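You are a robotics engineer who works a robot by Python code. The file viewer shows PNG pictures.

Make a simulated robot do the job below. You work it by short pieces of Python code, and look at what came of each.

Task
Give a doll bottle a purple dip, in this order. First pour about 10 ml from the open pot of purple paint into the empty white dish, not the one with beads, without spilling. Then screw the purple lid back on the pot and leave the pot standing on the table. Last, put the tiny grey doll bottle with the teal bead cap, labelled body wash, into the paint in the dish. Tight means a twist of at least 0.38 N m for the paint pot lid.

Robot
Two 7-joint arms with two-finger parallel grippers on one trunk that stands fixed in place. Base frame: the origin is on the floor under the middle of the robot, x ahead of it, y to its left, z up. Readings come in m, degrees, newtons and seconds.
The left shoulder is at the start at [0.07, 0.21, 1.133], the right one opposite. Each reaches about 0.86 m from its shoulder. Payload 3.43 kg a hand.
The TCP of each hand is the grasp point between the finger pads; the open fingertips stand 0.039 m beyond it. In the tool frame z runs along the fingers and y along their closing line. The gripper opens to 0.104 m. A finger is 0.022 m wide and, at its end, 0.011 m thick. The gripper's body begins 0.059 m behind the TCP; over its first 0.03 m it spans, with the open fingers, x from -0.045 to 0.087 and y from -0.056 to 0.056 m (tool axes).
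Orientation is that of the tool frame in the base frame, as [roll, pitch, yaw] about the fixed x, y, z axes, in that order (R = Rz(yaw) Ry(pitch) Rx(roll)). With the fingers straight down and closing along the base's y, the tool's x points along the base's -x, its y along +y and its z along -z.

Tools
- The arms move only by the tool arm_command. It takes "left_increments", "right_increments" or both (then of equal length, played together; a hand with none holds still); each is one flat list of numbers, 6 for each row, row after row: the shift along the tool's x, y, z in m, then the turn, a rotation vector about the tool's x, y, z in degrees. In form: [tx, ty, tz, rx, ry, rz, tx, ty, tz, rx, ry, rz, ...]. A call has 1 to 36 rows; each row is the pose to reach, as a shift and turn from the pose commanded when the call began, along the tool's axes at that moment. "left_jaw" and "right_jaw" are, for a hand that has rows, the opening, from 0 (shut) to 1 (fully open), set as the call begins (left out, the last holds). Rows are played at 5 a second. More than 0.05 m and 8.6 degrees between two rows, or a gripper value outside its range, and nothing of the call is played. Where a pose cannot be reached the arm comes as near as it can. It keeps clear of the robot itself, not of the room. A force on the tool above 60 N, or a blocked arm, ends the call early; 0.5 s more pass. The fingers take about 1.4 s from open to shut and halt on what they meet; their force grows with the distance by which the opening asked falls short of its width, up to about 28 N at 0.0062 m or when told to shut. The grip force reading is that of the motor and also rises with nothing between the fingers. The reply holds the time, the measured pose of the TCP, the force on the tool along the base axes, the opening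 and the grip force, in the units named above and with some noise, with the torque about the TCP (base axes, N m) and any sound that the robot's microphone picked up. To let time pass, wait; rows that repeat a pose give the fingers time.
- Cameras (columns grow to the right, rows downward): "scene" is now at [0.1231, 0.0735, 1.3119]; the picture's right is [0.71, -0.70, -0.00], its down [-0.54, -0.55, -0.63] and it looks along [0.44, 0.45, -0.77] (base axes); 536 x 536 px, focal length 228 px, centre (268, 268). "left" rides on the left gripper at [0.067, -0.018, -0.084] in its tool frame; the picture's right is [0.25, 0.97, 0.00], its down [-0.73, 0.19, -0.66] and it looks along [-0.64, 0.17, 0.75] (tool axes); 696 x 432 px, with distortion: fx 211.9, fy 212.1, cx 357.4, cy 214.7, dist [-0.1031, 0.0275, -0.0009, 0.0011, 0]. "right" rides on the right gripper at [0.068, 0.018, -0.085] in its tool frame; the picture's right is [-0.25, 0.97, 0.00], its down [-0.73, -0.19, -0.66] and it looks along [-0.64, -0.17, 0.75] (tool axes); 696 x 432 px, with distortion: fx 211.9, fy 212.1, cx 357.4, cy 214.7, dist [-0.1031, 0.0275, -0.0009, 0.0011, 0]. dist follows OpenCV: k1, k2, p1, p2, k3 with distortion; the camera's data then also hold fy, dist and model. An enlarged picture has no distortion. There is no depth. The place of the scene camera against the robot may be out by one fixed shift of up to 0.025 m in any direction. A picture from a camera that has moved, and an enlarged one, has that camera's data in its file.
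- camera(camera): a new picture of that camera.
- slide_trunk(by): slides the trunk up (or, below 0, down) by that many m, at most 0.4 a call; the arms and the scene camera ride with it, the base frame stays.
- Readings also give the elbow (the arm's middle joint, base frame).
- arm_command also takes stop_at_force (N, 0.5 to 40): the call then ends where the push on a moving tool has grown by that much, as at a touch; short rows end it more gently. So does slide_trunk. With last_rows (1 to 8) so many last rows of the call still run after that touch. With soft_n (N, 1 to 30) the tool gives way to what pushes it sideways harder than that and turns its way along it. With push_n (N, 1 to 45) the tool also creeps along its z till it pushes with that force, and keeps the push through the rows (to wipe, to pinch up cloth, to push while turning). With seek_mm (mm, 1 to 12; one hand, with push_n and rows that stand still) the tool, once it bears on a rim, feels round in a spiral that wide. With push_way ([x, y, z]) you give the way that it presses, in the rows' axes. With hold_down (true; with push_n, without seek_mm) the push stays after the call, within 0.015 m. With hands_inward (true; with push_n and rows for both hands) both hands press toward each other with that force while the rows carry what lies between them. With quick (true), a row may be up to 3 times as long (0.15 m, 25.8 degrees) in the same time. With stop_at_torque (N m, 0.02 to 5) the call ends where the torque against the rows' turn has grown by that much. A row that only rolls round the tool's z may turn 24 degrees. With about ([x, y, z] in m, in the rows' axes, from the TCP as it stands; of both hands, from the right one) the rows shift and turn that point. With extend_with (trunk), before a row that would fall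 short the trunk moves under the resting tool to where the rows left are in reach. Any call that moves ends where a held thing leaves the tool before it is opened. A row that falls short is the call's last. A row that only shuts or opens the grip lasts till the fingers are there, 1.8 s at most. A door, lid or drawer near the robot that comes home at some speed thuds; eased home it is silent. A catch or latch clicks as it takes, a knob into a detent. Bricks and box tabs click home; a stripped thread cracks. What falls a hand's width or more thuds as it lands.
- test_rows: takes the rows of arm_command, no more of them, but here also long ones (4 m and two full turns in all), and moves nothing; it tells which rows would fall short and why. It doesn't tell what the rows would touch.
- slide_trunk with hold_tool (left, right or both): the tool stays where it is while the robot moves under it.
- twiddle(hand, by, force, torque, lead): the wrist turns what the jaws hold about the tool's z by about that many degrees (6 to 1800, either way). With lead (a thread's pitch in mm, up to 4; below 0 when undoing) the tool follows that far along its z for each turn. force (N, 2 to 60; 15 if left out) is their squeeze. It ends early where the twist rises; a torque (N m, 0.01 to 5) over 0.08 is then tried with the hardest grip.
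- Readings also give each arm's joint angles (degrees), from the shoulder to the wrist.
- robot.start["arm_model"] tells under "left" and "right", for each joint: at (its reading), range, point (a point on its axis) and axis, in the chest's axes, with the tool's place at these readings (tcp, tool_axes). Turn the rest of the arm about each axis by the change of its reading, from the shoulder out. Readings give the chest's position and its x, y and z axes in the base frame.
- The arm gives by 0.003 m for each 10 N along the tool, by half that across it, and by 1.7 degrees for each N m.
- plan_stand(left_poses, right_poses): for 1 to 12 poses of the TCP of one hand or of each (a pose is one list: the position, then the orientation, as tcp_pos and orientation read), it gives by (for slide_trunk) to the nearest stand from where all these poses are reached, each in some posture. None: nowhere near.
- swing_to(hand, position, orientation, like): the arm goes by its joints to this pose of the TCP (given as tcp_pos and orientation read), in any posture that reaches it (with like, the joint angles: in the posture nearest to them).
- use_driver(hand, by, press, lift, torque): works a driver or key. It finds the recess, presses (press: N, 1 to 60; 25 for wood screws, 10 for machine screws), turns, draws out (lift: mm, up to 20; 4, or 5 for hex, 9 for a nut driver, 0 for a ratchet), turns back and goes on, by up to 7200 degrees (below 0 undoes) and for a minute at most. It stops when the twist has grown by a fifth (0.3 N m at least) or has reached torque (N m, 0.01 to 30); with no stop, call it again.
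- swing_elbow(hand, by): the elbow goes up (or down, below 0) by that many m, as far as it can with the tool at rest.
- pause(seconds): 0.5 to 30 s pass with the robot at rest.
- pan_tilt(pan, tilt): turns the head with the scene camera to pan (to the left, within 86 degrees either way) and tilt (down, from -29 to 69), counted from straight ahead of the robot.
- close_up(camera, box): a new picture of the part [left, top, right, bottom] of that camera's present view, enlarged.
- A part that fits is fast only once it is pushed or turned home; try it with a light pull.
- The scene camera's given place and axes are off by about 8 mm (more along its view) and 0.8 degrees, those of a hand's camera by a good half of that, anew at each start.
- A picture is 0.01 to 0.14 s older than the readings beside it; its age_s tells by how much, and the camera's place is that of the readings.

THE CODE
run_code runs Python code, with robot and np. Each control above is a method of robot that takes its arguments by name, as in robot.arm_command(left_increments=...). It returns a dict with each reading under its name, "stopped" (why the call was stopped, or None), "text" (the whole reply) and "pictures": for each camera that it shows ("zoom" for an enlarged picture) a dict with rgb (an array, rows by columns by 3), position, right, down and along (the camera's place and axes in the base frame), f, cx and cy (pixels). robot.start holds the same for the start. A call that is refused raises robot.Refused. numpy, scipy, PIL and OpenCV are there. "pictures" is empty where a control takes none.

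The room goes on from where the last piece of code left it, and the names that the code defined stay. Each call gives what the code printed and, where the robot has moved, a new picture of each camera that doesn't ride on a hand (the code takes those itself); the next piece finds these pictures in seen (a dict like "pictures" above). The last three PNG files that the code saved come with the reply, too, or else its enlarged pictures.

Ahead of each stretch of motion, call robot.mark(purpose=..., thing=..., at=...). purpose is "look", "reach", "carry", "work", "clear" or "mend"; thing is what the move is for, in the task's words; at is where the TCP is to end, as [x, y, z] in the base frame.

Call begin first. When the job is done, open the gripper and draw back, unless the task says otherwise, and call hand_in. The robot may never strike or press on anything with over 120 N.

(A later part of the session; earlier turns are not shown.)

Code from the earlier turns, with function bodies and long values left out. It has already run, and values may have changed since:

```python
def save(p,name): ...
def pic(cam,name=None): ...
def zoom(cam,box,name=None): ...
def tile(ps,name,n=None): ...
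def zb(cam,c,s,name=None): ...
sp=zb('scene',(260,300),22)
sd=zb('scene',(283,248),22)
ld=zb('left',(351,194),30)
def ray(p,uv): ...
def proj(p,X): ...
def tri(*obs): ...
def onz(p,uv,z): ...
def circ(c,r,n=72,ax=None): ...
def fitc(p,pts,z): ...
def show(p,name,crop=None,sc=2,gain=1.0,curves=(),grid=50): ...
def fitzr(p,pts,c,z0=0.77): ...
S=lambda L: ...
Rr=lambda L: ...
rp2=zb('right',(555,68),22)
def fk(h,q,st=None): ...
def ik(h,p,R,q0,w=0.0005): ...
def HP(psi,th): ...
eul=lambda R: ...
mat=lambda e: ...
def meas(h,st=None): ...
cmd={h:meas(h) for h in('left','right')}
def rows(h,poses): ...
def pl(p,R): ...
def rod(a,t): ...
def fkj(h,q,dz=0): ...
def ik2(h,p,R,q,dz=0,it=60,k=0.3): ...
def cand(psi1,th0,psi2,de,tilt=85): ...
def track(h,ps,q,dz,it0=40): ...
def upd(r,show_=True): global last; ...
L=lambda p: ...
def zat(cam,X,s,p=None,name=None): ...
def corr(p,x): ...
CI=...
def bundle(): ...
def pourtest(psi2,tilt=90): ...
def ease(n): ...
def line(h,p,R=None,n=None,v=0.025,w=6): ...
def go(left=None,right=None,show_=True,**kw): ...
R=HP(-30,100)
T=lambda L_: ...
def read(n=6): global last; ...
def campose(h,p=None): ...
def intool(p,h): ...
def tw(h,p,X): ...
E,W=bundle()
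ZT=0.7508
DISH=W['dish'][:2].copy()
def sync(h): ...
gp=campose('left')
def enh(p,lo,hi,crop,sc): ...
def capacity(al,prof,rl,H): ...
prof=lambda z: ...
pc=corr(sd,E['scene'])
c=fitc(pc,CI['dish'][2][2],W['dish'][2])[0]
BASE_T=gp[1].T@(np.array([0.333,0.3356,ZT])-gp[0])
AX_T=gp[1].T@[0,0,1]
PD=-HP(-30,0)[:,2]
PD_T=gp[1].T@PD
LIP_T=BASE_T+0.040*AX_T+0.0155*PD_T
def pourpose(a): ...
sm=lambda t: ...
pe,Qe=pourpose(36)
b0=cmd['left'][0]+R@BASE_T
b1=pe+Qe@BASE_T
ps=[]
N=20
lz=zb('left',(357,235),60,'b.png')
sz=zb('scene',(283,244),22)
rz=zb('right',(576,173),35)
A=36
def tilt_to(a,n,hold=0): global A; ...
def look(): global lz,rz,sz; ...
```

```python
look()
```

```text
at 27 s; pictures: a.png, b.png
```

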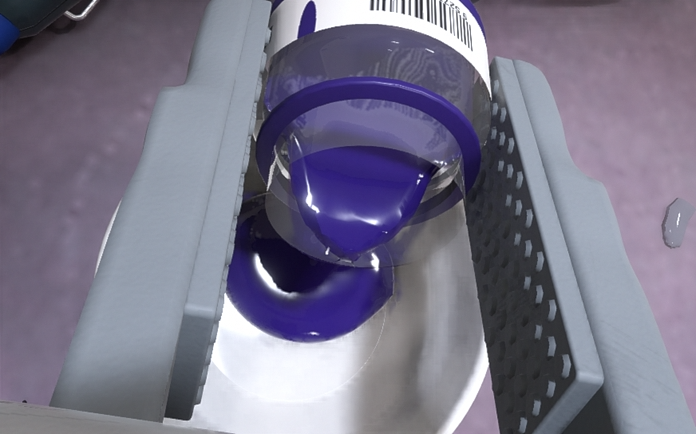

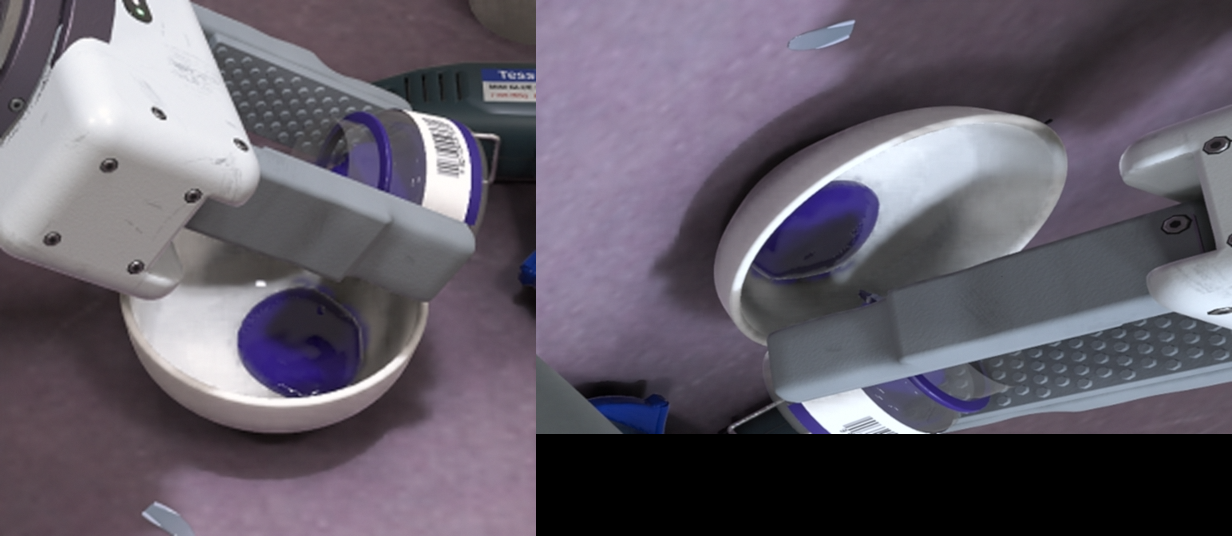

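```python
YH=HP(-30,0)[:,1]
def inplane(p,cam,uv):
    t,Q=campose('left'); lip=t+Q@LIP_T
    o,d=ray(corr(p,E[cam]),uv); X=o+d*((lip-o)@YH)/(d@YH); return (X-np.r_[DISH,0])@PD,X[2]
t,Q=campose('left')
print('lip',(t+Q@LIP_T-np.r_[DISH,0])@PD,(t+Q@LIP_T)[2],'bottom edge',(t+Q@(BASE_T+0.021*PD_T)-np.r_[DISH,0])@PD,(t+Q@(BASE_T+0.021*PD_T))[2])
print(inplane(rz,'right',(870-536,297)),inplane(rz,'right',(866-536,278)),inplane(rz,'right',(840-536,267)),inplane(rz,'right',(968-536,282)),inplane(sz,'scene',(310,277)))
print(fitc(corr(sz,E['scene']),[(237,342),(362,345),(298,287),(300,397),(255,380),(255,305)],0.759))
lz=zb('left',(352,232),34);sz=zb('scene',(284,250),13); rz=zb('right',(572,176),20); show(lz,'a.png',None,1.6);show(sz,'b.png',None,1.8);show(rz,'c.png',None,1.6)
```

```text
lip -0.0038549519574788073 0.8076697801196868 bottom edge -0.03821625964053055 0.7864671744201968
(np.float64(-0.0150183066060652), np.float64(0.789596358302987)) (np.float64(-0.011416569716492811), np.float64(0.7839006312115951)) (np.float64(-0.012633549755397076), np.float64(0.7752247877505134)) (np.float64(0.0010240259286200919), np.float64(0.8058158356921927)) (np.float64(-0.009795836216135579), np.float64(0.7843574815692151))
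(array([0.5351, 0.4253, 0.0193]), 0.00232)
at 32 s; pictures: a.png, b.png, c.png
```

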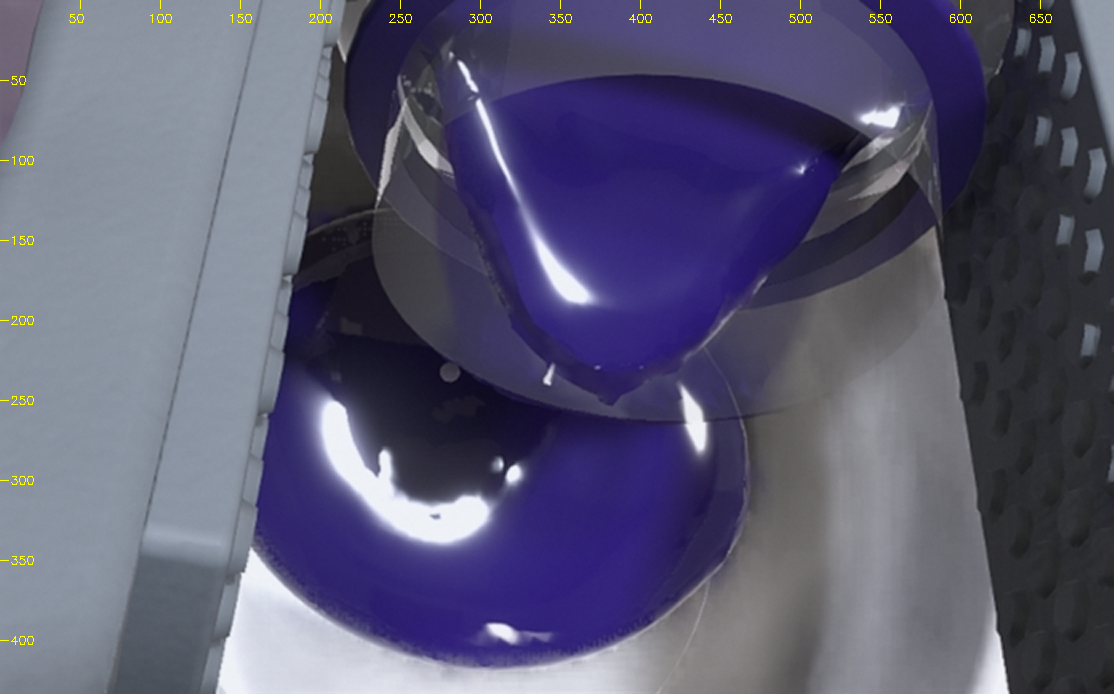

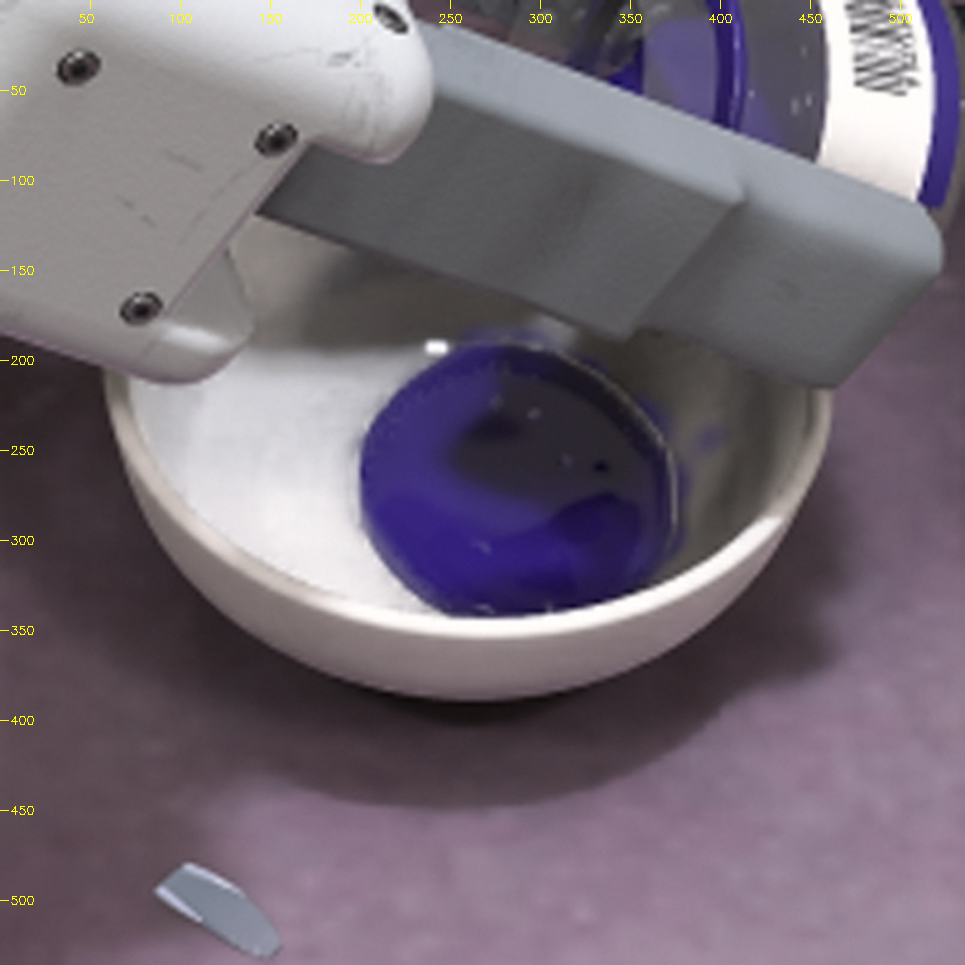

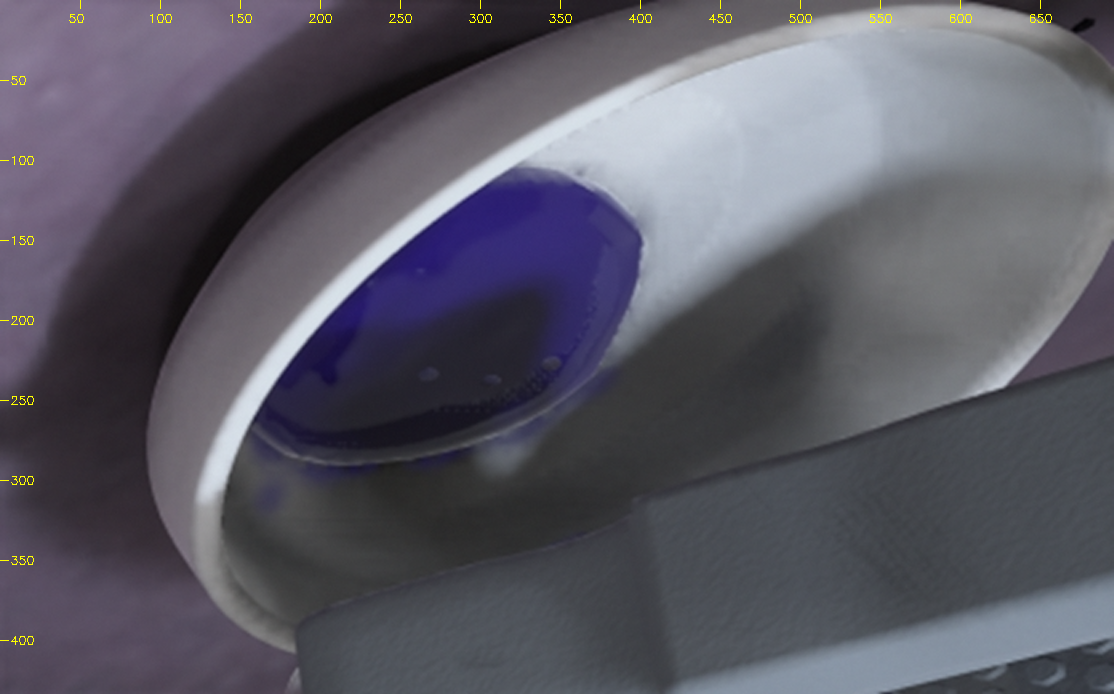

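```python
def oncyl(p,uv,c,ax,r):
    o,d=ray(p,uv); w=o-c; w2=w-ax*(w@ax); d2=d-ax*(d@ax)
    ts=np.roots([d2@d2,2*w2@d2,w2@w2-r*r]); return [o+d*t.real-c for t in sorted(ts,key=lambda t:t.real)]
Z=np.array([0,0,1.])
pc=corr(rp2,E['right']); c=fitc(pc,CI['ring'][1][2],W['ring'][2])[0]; print(c)
for uv in [(330,400),(305,450),(290,485)]: print('floor R',oncyl(pc,(uv[0]/2,uv[1]/2),np.r_[c[:2],ZT],Z,0.0183*c[2]/0.0183)[0])
for uv in [(327,368),(260,490),(490,387),(418,511),(225,590)]: print('label R',oncyl(pc,(uv[0]/2,uv[1]/2),np.r_[c[:2],ZT],Z,0.021*c[2]/0.0183)[0])
pc=corr(sp,E['scene']); c=fitc(pc,CI['ring'][0][2],W['ring'][2])[0]; print(c)
for uv in S([(560,945),(610,928),(660,902)]): print('floor S',oncyl(pc,uv,np.r_[c[:2],ZT],Z,0.0183*c[2]/0.0183)[0])
def vol(al,prof,rl,H,head):
    al=np.radians(al); z=np.linspace(0,H,400); r=prof(z)
    x0=np.clip(rl-head/np.sin(al)-(H-z)/np.tan(al),-r,r)
    A_=r*r*np.arccos(x0/r)-x0*np.sqrt(r*r-x0*x0); return A_.mean()*H/1000
for fl in (2.5,4,6):
  for rl in (13,14.5):
    for head in (0,1.5):
        H=40-fl; prof=lambda z:np.interp(z+fl,[0,25,30,40],[18.4,18.4,rl,rl])
        print(fl,rl,head,'V0',round(np.pi*18.4**2*(20.7-fl)/1000,1),[round(float(vol(a,prof,rl,H,head)),1) for a in (54,56,66,70,73,76,79,82)])
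pt=corr(intool(lz,'left'),E['left']); t,Q=campose('left')
def potc(h,r): return circ(BASE_T+h*AX_T,r,120,AX_T)
show(pt,'a.png',None,1.6,1.3,[(potc(0.040,0.0155),(255,255,0)),(potc(0.0306,0.0183),(0,255,0))])
for uv in [(612,403),(540,350),(690,355),(480,230),(790,240),(445,130),(840,165)]:
    for rr in (0.0132,0.0147):
        X=oncyl(pt,(uv[0]/1.6,uv[1]/1.6),BASE_T,AX_T,rr)[1]; print(uv,rr,round(X@AX_T,4),round((Q@(X+BASE_T-LIP_T))[2],4),end=' | ')
    print()
```

```text
[0.333  0.3348 0.0188]
floor R [-0.0077 -0.0171  0.0018]
floor R [-0.0048 -0.0181  0.0021]
floor R [-0.0026 -0.0186  0.0021]
label R [-0.0103 -0.0189  0.0032]
label R [-0.003  -0.0213  0.0029]
label R [-0.0101 -0.019   0.0208]
label R [-0.003  -0.0213  0.0205]
label R [ 0.0037 -0.0212  0.0018]
[0.3328 0.3347 0.0186]
floor S [-0.0079 -0.0169  0.001 ]
floor S [-0.0049 -0.0179  0.0008]
floor S [-0.0016 -0.0185  0.0005]
2.5 13 0 V0 19.4 [18.6, 17.4, 12.0, 10.0, 8.7, 7.4, 6.2, 5.0]
2.5 13 1.5 V0 19.4 [20.6, 19.4, 13.8, 11.8, 10.4, 9.0, 7.7, 6.5]
2.5 14.5 0 V0 19.4 [17.4, 16.2, 10.7, 8.8, 7.4, 6.2, 5.0, 3.9]
2.5 14.5 1.5 V0 19.4 [19.5, 18.2, 12.5, 10.5, 9.1, 7.7, 6.5, 5.3]
4 13 0 V0 17.8 [17.1, 16.0, 11.0, 9.2, 8.0, 6.8, 5.7, 4.6]
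4 13 1.5 V0 17.8 [19.0, 17.9, 12.8, 10.9, 9.6, 8.3, 7.1, 6.0]
4 14.5 0 V0 17.8 [16.0, 14.8, 9.8, 8.0, 6.8, 5.7, 4.6, 3.6]
4 14.5 1.5 V0 17.8 [18.0, 16.8, 11.5, 9.7, 8.4, 7.2, 6.0, 4.9]
6 13 0 V0 15.6 [15.2, 14.2, 9.8, 8.2, 7.1, 6.0, 5.1, 4.2]
6 13 1.5 V0 15.6 [17.0, 16.0, 11.4, 9.7, 8.6, 7.5, 6.4, 5.4]
6 14.5 0 V0 15.6 [14.2, 13.1, 8.6, 7.1, 6.0, 5.0, 4.1, 3.2]
6 14.5 1.5 V0 15.6 [16.0, 15.0, 10.3, 8.6, 7.5, 6.4, 5.4, 4.4]
(612, 403) 0.0132 0.0409 0.0025 | (612, 403) 0.0147 0.0399 0.0007 | 
(540, 350) 0.0132 0.0387 0.0023 | (540, 350) 0.0147 0.0375 0.0003 | 
(690, 355) 0.0132 0.037 0.0017 | (690, 355) 0.0147 0.036 -0.0 | 
(480, 230) 0.0132 0.033 0.0028 | (480, 230) 0.0147 0.0313 -0.0 | 
(790, 240) 0.0132 0.0296 0.002 | (790, 240) 0.0147 0.0283 0.0 | 
(445, 130) 0.0132 0.0314 0.0081 | (445, 130) 0.0147 0.0271 0.0016 | 
(840, 165) 0.0132 0.0256 0.0035 | (840, 165) 0.0147 0.0239 0.0011 |
at 36 s; pictures: a.png
```

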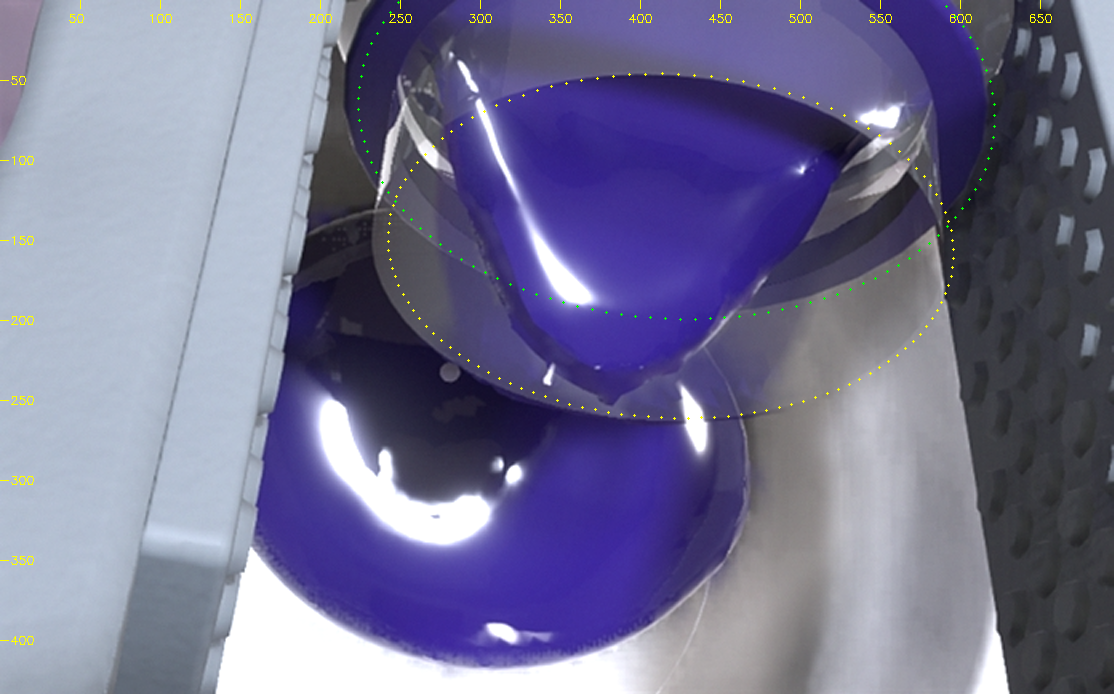

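```python
pp0=pourpose
def pourpose(a):
    p,Q=pp0(a); return p+0.009*PD*np.clip((a-66)/9,0,1),Q
robot.mark(purpose='work',thing='pour purple paint into the empty white dish',at=L(pourpose(75)[0]))
r=tilt_to(75,5); look()
```

```text
t 37.3 stopped None
left [0.5335, 0.4293, 0.8184] [179.6, -64.9, -29.7] [0.1, 0.4, 0.2] [-0.02, 0.02, 0.0] 0.0408 26.3 [74.6, 80.3, -118.8, 94.3, 16.5, 13.4, -102.8]
right [0.3047, 0.0509, 1.03] [-179.9, -0.1, -179.9] [0.3, -0.8, 1.0] [-0.06, 0.01, 0.02] 0.1041 0.1 [128.7, 0.2, -90.2, 123.6, -66.0, 31.3, -139.9]
chest [0.0044, 0.0027, 1.1336] {"left joints allow a turn about the tool's z of": [70.0, -270.0]}
left err [0.0021 0.0007 0.0003] [-0.0971  0.171  -0.0624]
at 38 s; pictures: scene, a.png, b.png
```

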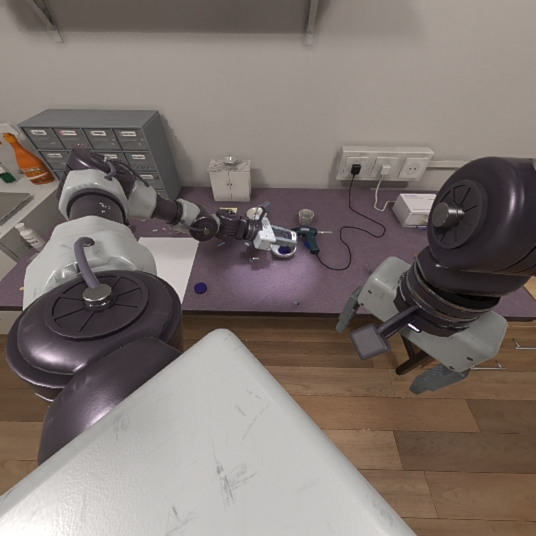

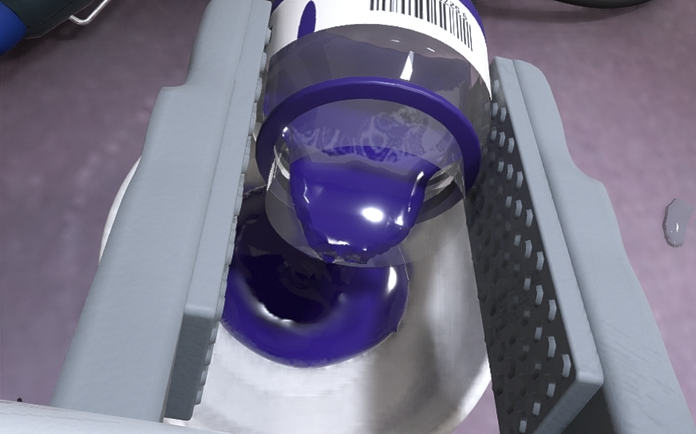

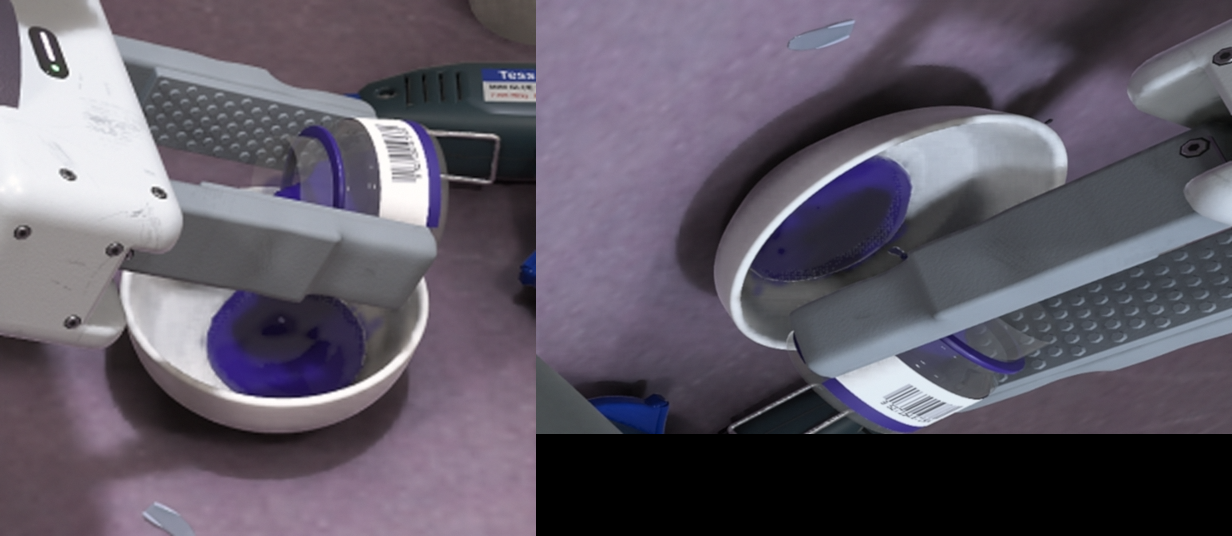

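```python
def look2():
    global lz,sz,rz
    lz=zb('left',(350,242),38);sz=zb('scene',(284,250),13); rz=zb('right',(572,176),20); show(lz,'a.png',None,1.6);show(sz,'b.png',None,1.8);show(rz,'c.png',None,1.6)
look2()
```

```text
at 39 s; pictures: a.png, b.png, c.png
```

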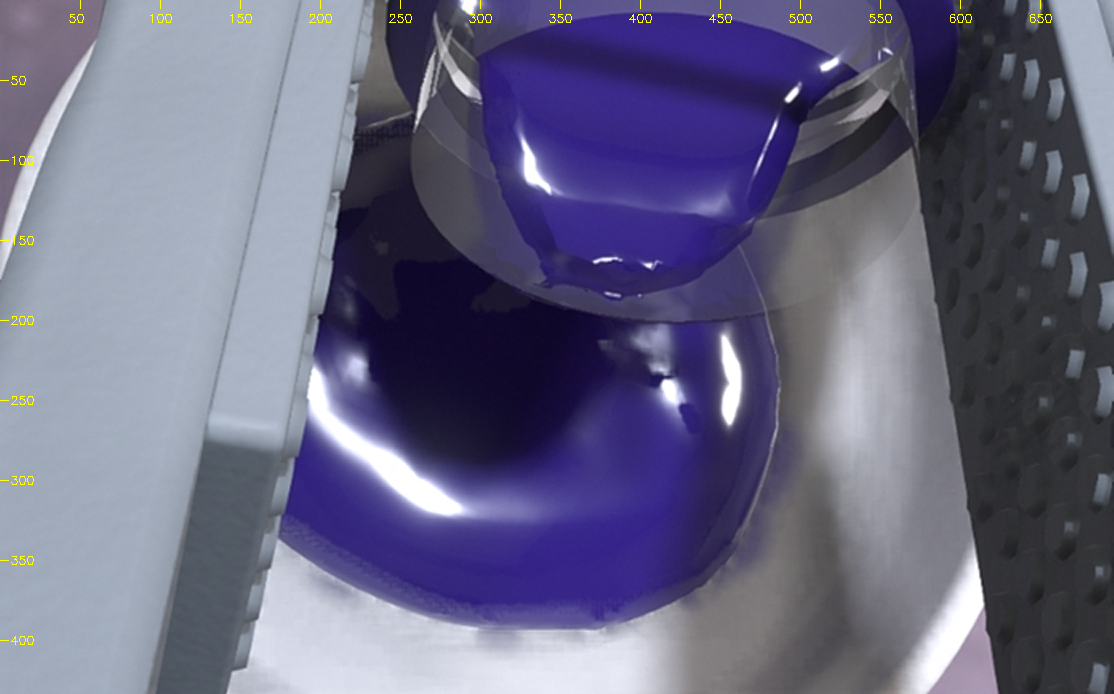

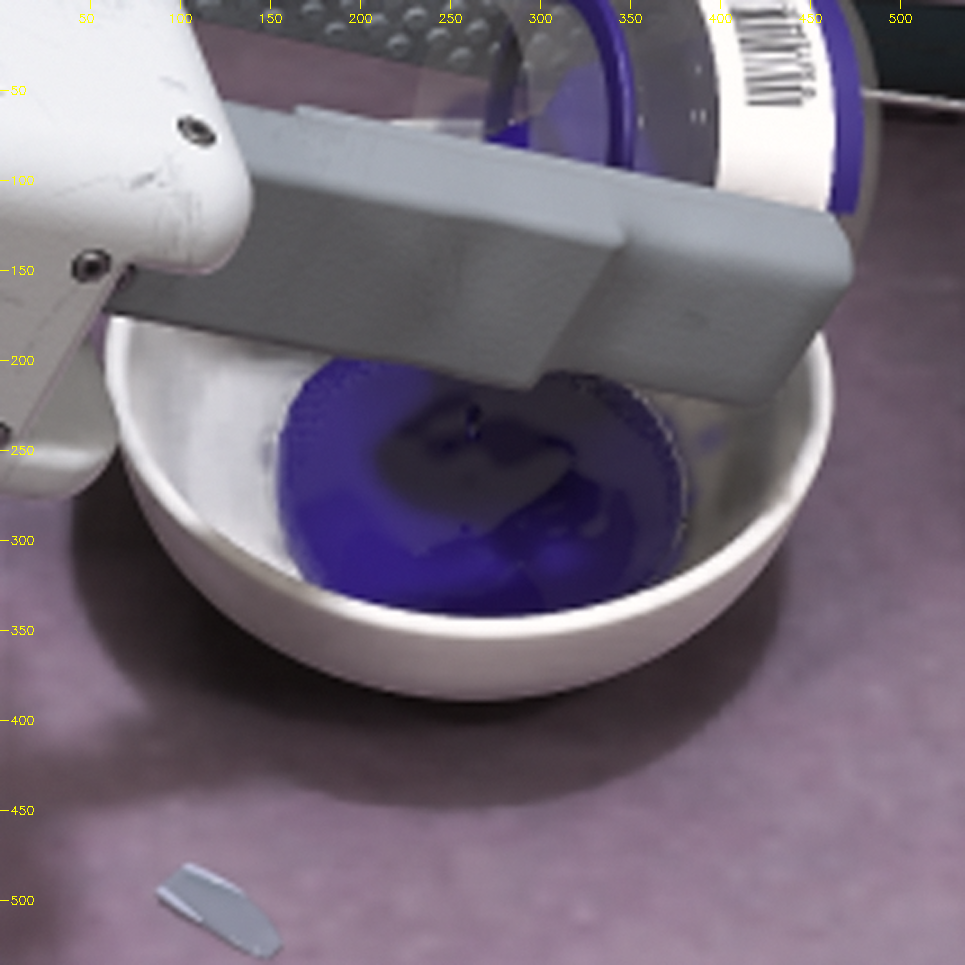

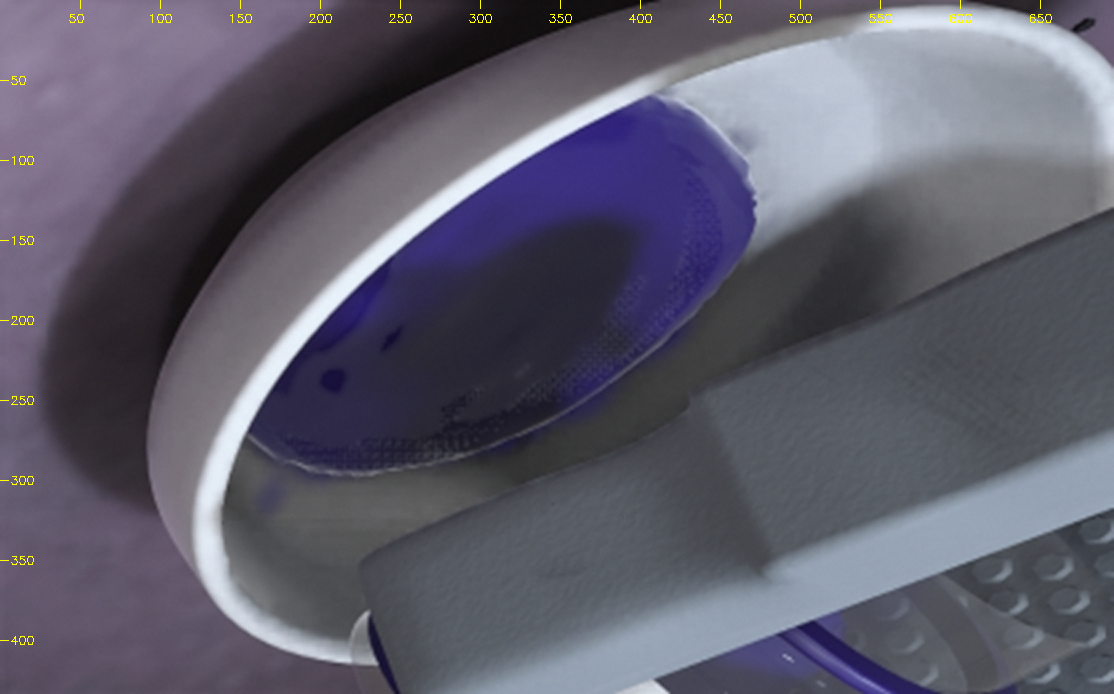

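```python
upd(robot.pause(seconds=3)); look2()
```

```text
t 46.5 stopped None
left [0.5335, 0.4294, 0.8186] [179.7, -64.9, -29.7] [-0.1, -0.1, -0.5] [-0.04, 0.0, -0.04] 0.0408 26.2 [74.6, 80.3, -118.8, 94.3, 16.4, 13.4, -102.8]
right [0.3046, 0.051, 1.03] [-179.9, -0.1, -179.9] [-0.9, -0.6, -0.3] [-0.03, 0.02, -0.01] 0.1041 0.1 [128.7, 0.2, -90.2, 123.6, -66.0, 31.3, -139.9]
chest [0.0044, 0.0027, 1.1336] {'left_mean force': [0.18, 0.04, -0.33], 'right_mean force': [0.17, -0.17, 0.05]}
at 47 s; pictures: scene, a.png, b.png, c.png
```

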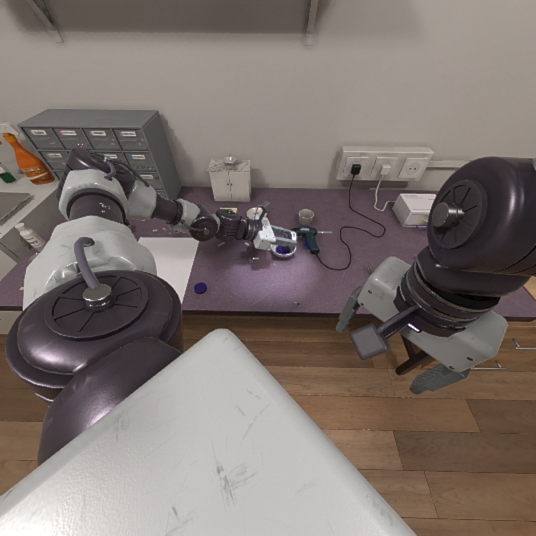

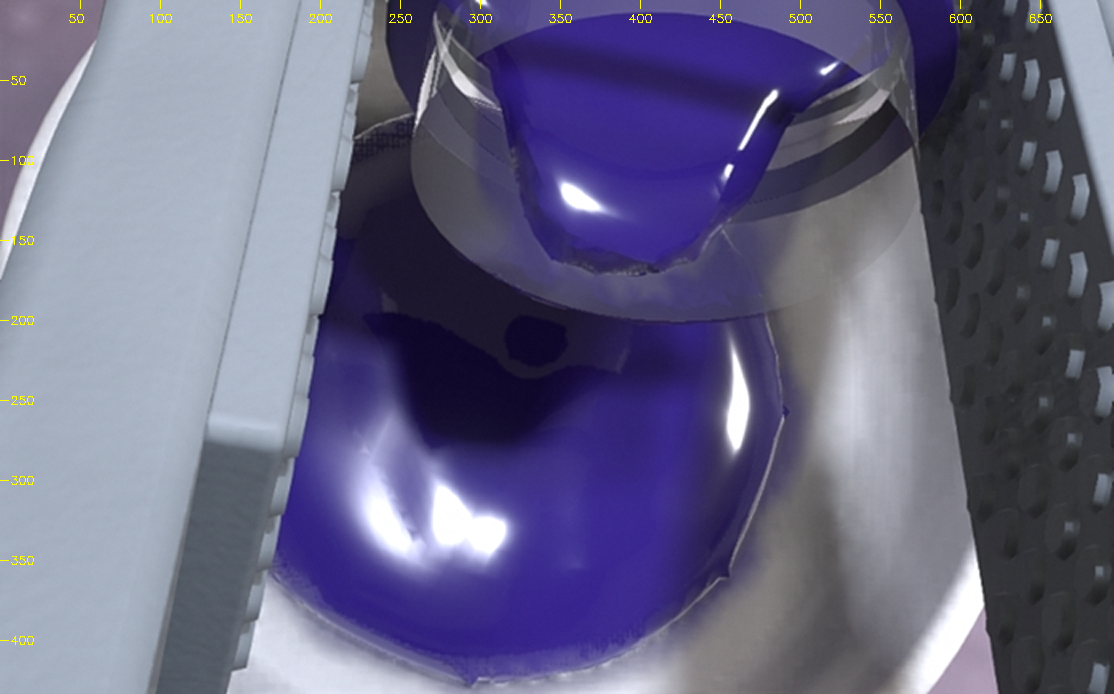

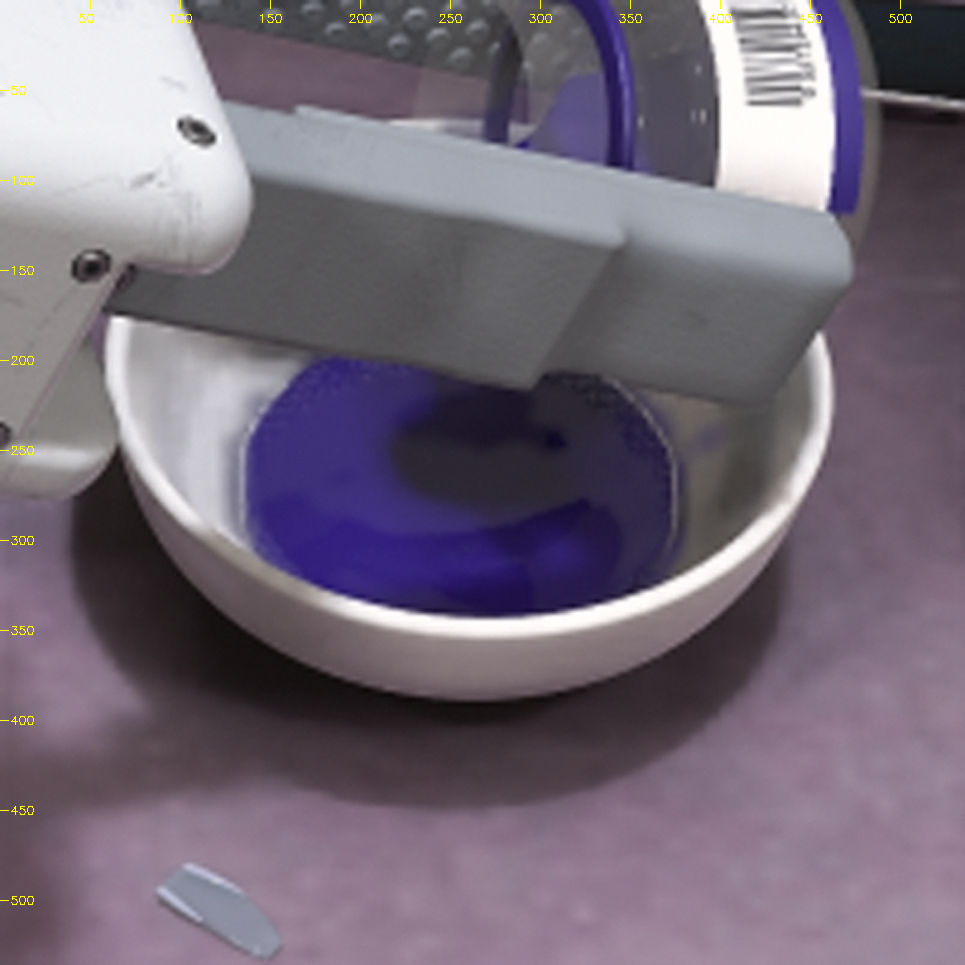

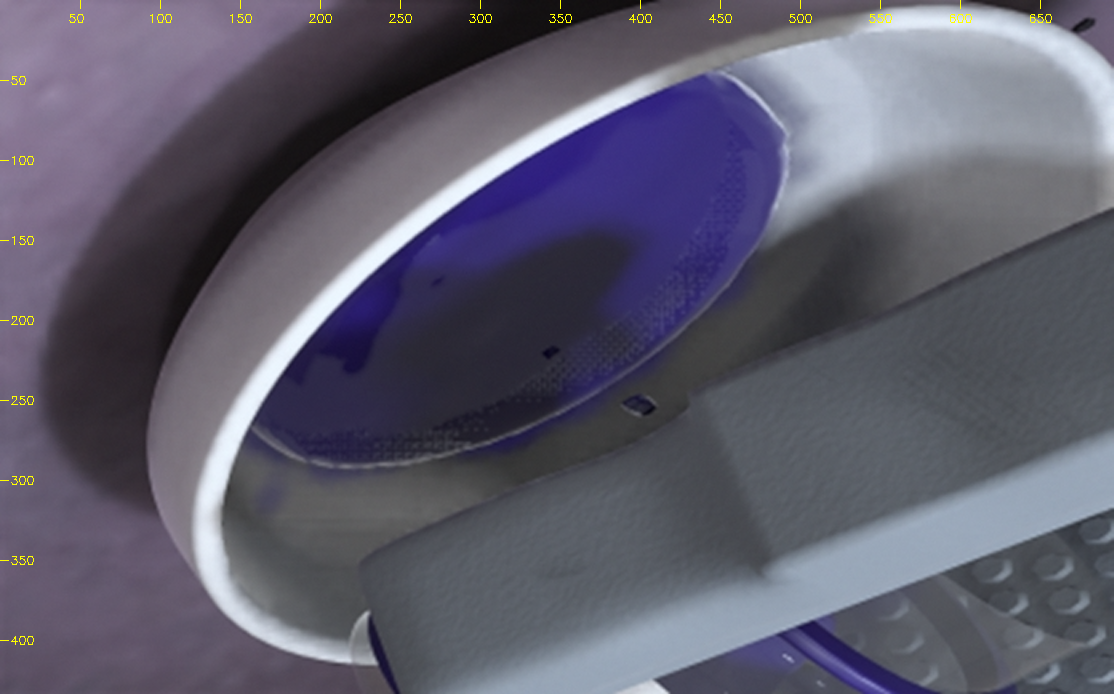

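```python
sc=lambda L_,k:[(x/k,y/k) for x,y in L_]
pc=corr(sz,E['scene']); c=fitc(pc,sc([(105,365),(833,400),(480,637),(250,566),(740,550)],1.8),W['dish'][2]); print(c)
pts=sc([(243,480),(262,410),(325,360),(605,378),(660,430),(677,500),(660,565),(255,535)],1.8)
print('S',fitzr(pc,pts,c[0][:2]))
pc=corr(rz,E['right']); c=fitc(corr(zb('right',(576,173),35),E['right']),[(1066-536,165),(992-536,113),(729-536,300),(780-536,348)],W['dish'][2]); print(c)
print('R',fitzr(pc,sc([(720,72),(787,140),(745,255),(640,360),(490,438),(350,467),(255,428)],1.6),c[0][:2]))
pc=corr(lz,E['left']); c=fitc(pc,sc([(95,42),(25,160),(0,235),(985,605),(932,692)],1.6),W['dish'][2]); print(c)
print('L',fitzr(pc,sc([(275,577),(475,685),(620,655),(728,570),(785,410),(765,318),(722,228),(410,115),(357,132)],1.6),c[0][:2]))
for rb_,fl in ((17.5,3),(18.4,2),(20,1.2)):
    for head in (0.5,1.5,2.5):
        prof=lambda z:np.interp(z+fl,[0,24,30,40],[rb_,rb_,14.5,14.5])
        print(rb_,head,'V0',round(np.pi*rb_**2*(20.5-fl)/1000,1),[round(float(vol(a,prof,14.5,40-fl,head)),1) for a in (56,66,75)])
lz=zb('left',(362,200),38);sz=zb('scene',(286,240),13); show(lz,'a.png',None,1.6,1.3);show(sz,'b.png',None,1.8,1.3)
```

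```text
(array([0.5288, 0.4306, 0.042 ]), 0.00085)
S (array([0.7591, 0.0259]), 0.00036)
(array([0.5275, 0.4299, 0.0421]), 0.00038)
R (array([0.7606, 0.0259]), 0.00035)
(array([0.5296, 0.4313, 0.0418]), 3e-05)
L (array([0.761 , 0.0259]), 0.00034)
17.5 0.5 V0 16.8 [15.0, 9.8, 6.0]
17.5 1.5 V0 16.8 [16.3, 11.0, 7.0]
17.5 2.5 V0 16.8 [17.6, 12.2, 8.1]
18.4 0.5 V0 19.7 [17.2, 11.5, 7.2]
18.4 1.5 V0 19.7 [18.6, 12.8, 8.3]
18.4 2.5 V0 19.7 [20.0, 14.1, 9.5]
20 0.5 V0 24.3 [20.8, 14.3, 9.4]
20 1.5 V0 24.3 [22.3, 15.7, 10.6]
20 2.5 V0 24.3 [23.8, 17.1, 11.9]
at 51 s; pictures: a.png, b.png
```

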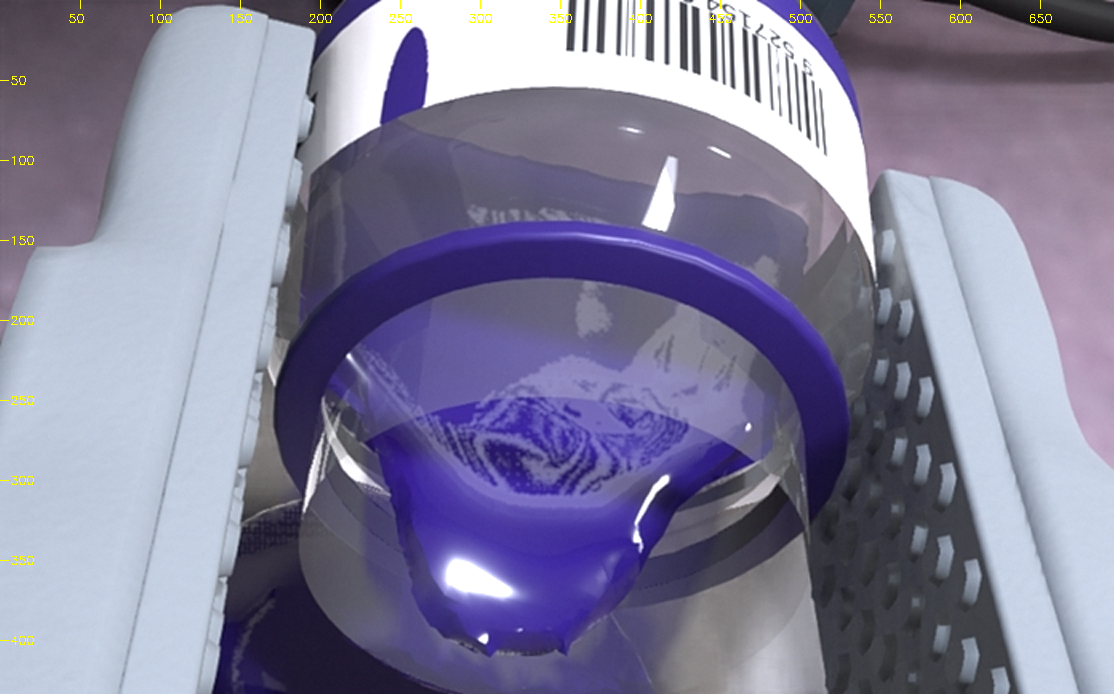

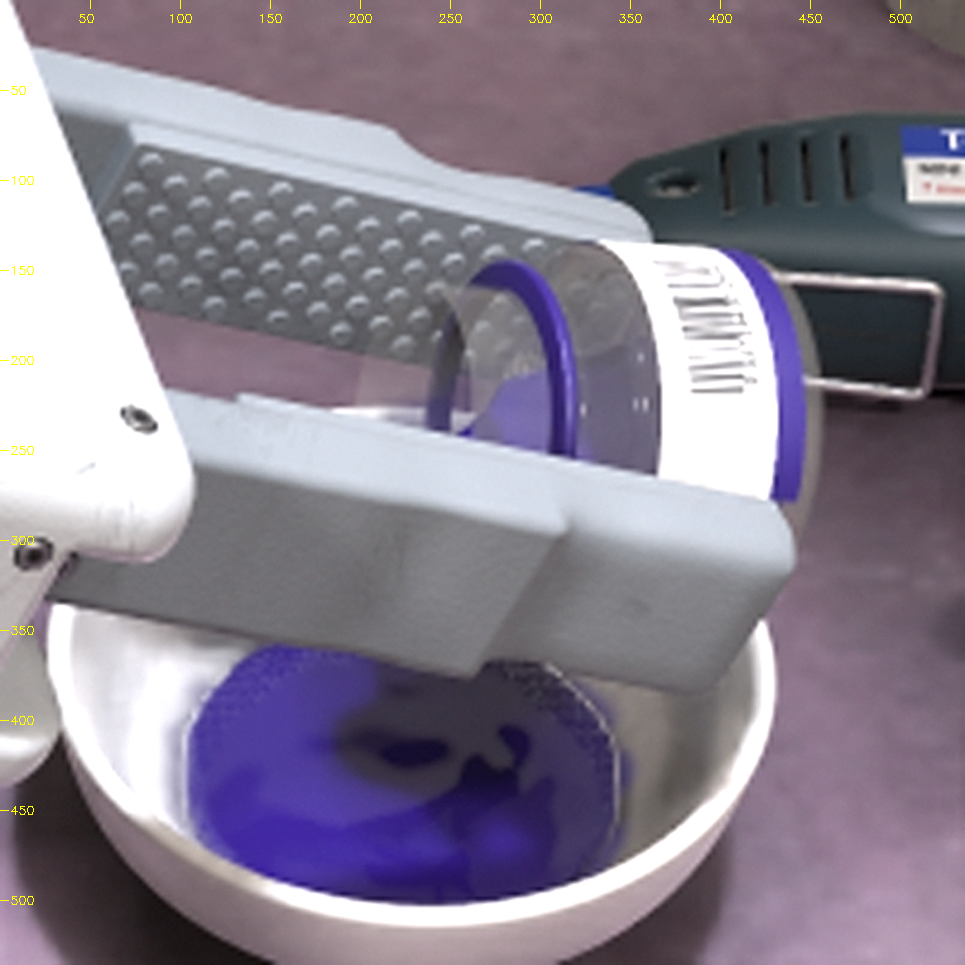

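```python
pt=corr(intool(lz,'left'),E['left']); t,Q=campose('left')
B2=BASE_T+[0,-0.0006,0]
for uv in sc([(400,120),(500,152),(600,175),(700,195),(800,205)],1.6):
    o,d=ray(pt,uv)
    for fl in (0.002,0.004):
        X=o+d*((B2+fl*AX_T-o)@AX_T)/(d@AX_T); print(fl,round((X-B2)@PD_T,4),round((X-B2)[1],4),'above lip',round((Q@(X-LIP_T))[2],4),end=' | ')
    print()
up=Q.T@Z
for uv in sc([(312,190),(302,320),(350,365),(380,440),(405,560),(450,628),(520,652),(590,625),(650,555),(690,500),(745,455),(808,250)],1.6):
    o,d=ray(pt,uv); X=o+d*((LIP_T+0.002*up-o)@up)/(d@up)-B2; h=X@AX_T; print(round(h,4),round(X[1],4),'r',round(np.linalg.norm(X-h*AX_T),4))
szb=zb('scene',(283,244),22); rzb=zb('right',(576,173),35)
print(inplane(szb,'scene',(315,340)),inplane(rzb,'right',(270,244)),inplane(sz,'scene',(415/1.8,752/1.8)))
look2()
show(sz,'b.png',(100,170,420,360),3.2,2.2);show(rz,'c.png',(120,20,520,320),2.6,2.2);show(lz,'a.png',(140,40,520,434),2.2,2)
```

```text
0.002 0.0005 -0.0131 above lip 0.0046 | 0.004 -0.0012 -0.0133 above lip 0.0067 | 
0.002 0.0013 -0.0053 above lip 0.0038 | 0.004 -0.0004 -0.0056 above lip 0.006 | 
0.002 0.0013 0.0024 above lip 0.0039 | 0.004 -0.0004 0.0019 above lip 0.006 | 
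0.002 0.001 0.0102 above lip 0.0042 | 0.004 -0.0007 0.0095 above lip 0.0063 | 
0.002 -0.0003 0.0177 above lip 0.0054 | 0.004 -0.002 0.0169 above lip 0.0075 | 
0.007 -0.0183 r 0.0189
0.0173 -0.0173 r 0.0188
0.0199 -0.0135 r 0.0157
0.025 -0.0105 r 0.0141
0.0331 -0.0076 r 0.0138
0.0372 -0.0039 r 0.0133
0.0379 0.0011 r 0.0129
0.0351 0.0057 r 0.0134
0.0293 0.0094 r 0.0142
0.0247 0.012 r 0.0152
0.0204 0.0158 r 0.0178
0.0025 0.0197 r 0.02
(np.float64(-0.013454211520324326), np.float64(0.7576333540492722)) (np.float64(-0.012461466689830858), np.float64(0.7601071705155359)) (np.float64(-0.001764984003211484), np.float64(0.7630997340834063))
at 56 s; pictures: b.png, c.png, a.png
```

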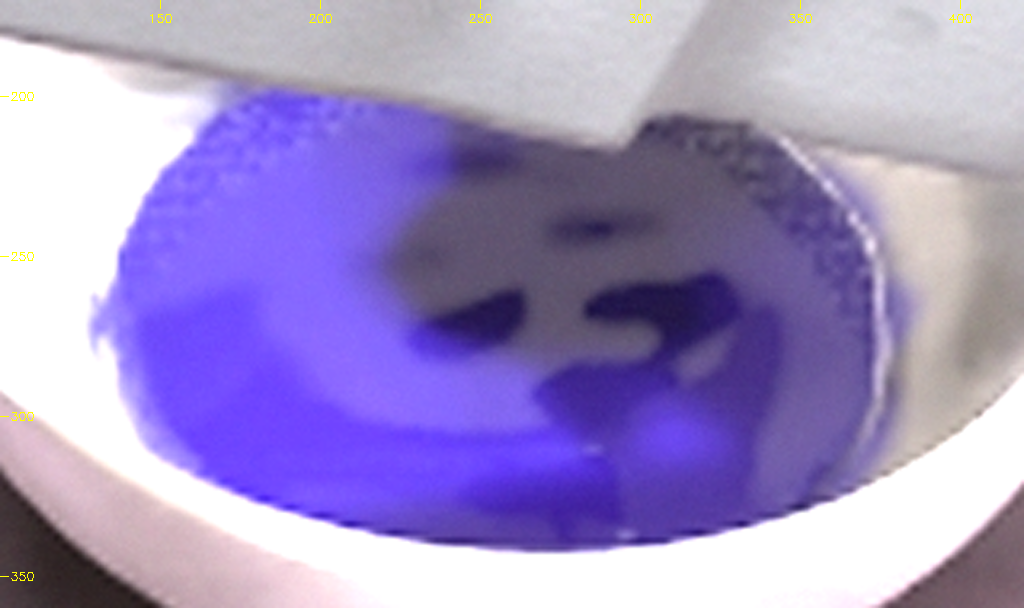

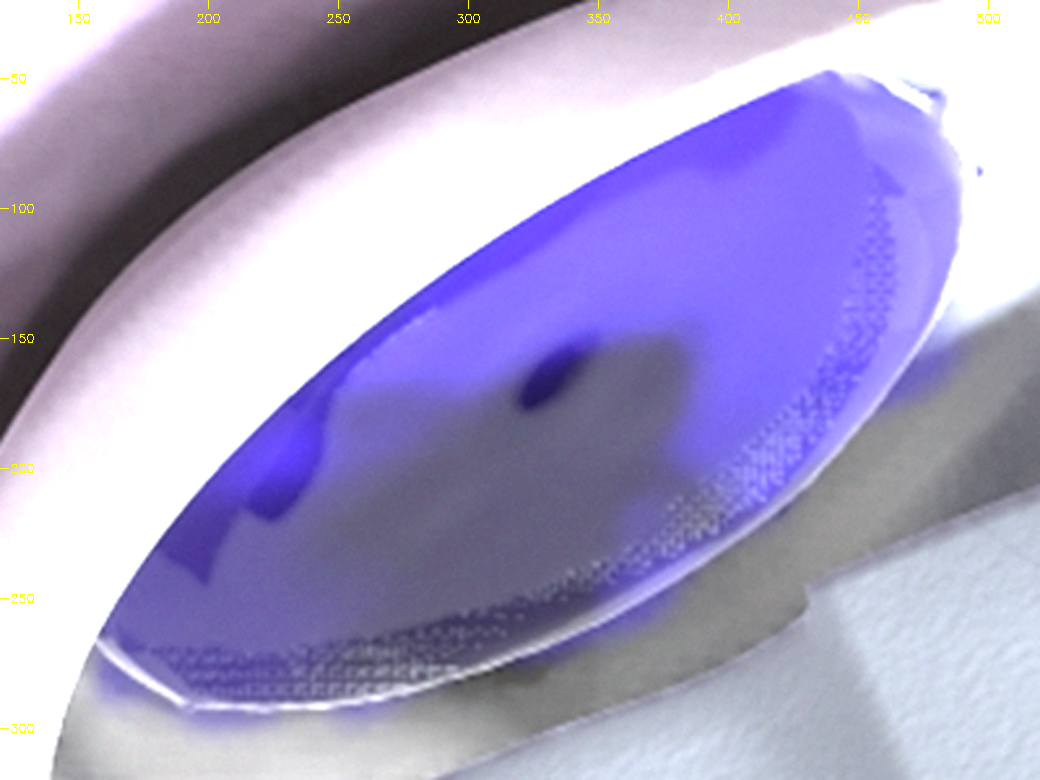

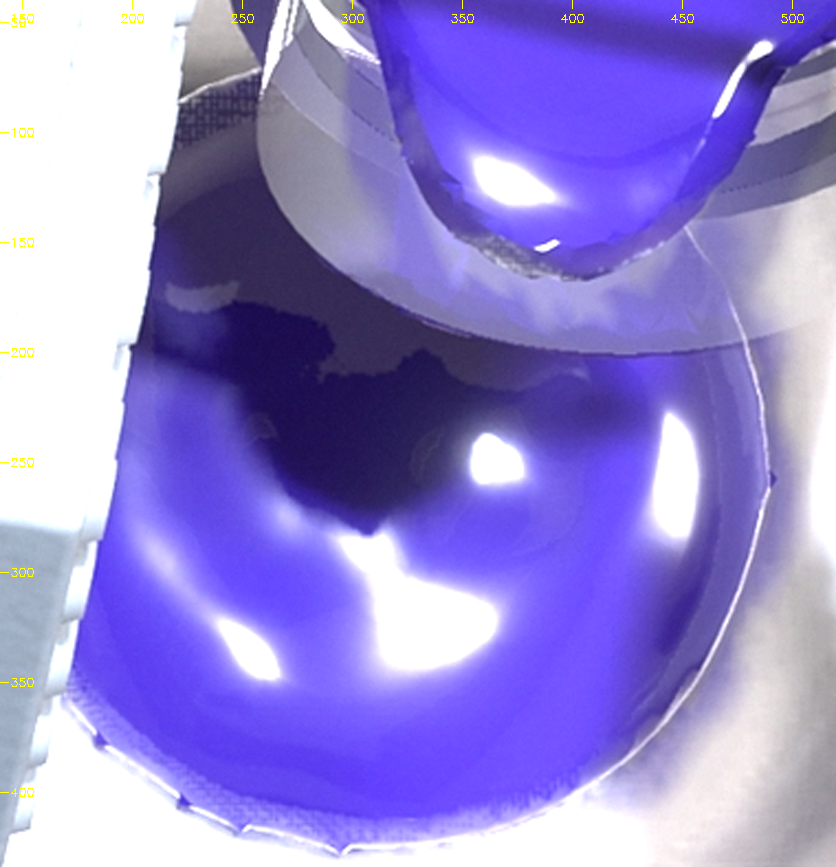

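```python
robot.mark(purpose='work',thing='pour purple paint into the empty white dish',at=L(pourpose(76.5)[0]))
r=tilt_to(76.6,2); upd(robot.pause(seconds=3),False)
def pourpose(a):
    p,Q=pp0(a); return p+(0.009+0.008*np.clip((76.6-a)/40,0,1))*PD,Q
robot.mark(purpose='work',thing='right the pot of purple paint over the dish',at=L(pourpose(18)[0]))
print(robot.test_rows(left_increments=rows('left',[pourpose(a) for a in (60,45,30,18)]))['text'])
r=tilt_to(18,14)
look()
```

```text
t 56.7 stopped None
left [0.533, 0.4295, 0.8179] [179.5, -66.5, -29.6] [0.3, 1.1, -1.1] [0.02, 0.02, 0.0] 0.0408 26.4 [73.1, 80.0, -118.9, 93.7, 19.5, 14.0, -102.5]
right [0.3046, 0.0509, 1.03] [-179.9, -0.1, -179.9] [0.4, 0.3, -0.5] [0.02, -0.01, -0.05] 0.1041 0.1 [128.7, 0.2, -90.2, 123.6, -66.0, 31.3, -139.9]
chest [0.0043, 0.0027, 1.1336] {"left joints allow a turn about the tool's z of": [70.0, -280.0]}
left err [0.002  0.0006 0.0005] [-0.123   0.1857 -0.0587]
every row is in reach
t 63.2 stopped None
left [0.5343, 0.4281, 0.8287] [180.0, -7.8, -29.8] [0.4, -0.3, 0.2] [0.02, -0.01, -0.02] 0.0408 25.7 [103.5, 56.5, -121.5, 83.9, -62.6, 9.7, -91.6]
right [0.3045, 0.0511, 1.0301] [-179.9, -0.1, -179.9] [-1.4, 0.3, -0.2] [0.02, 0.01, -0.02] 0.1041 0.1 [128.8, 0.1, -90.1, 123.7, -66.0, 31.2, -139.7]
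chest [0.0051, 0.0024, 1.1339] {"left joints allow a turn about the tool's z of": [80.0, -270.0]}
left err [0.0017 0.0002 0.0022] [0.0997 0.1734 0.2   ]
at 64 s; pictures: scene, a.png, b.png
```

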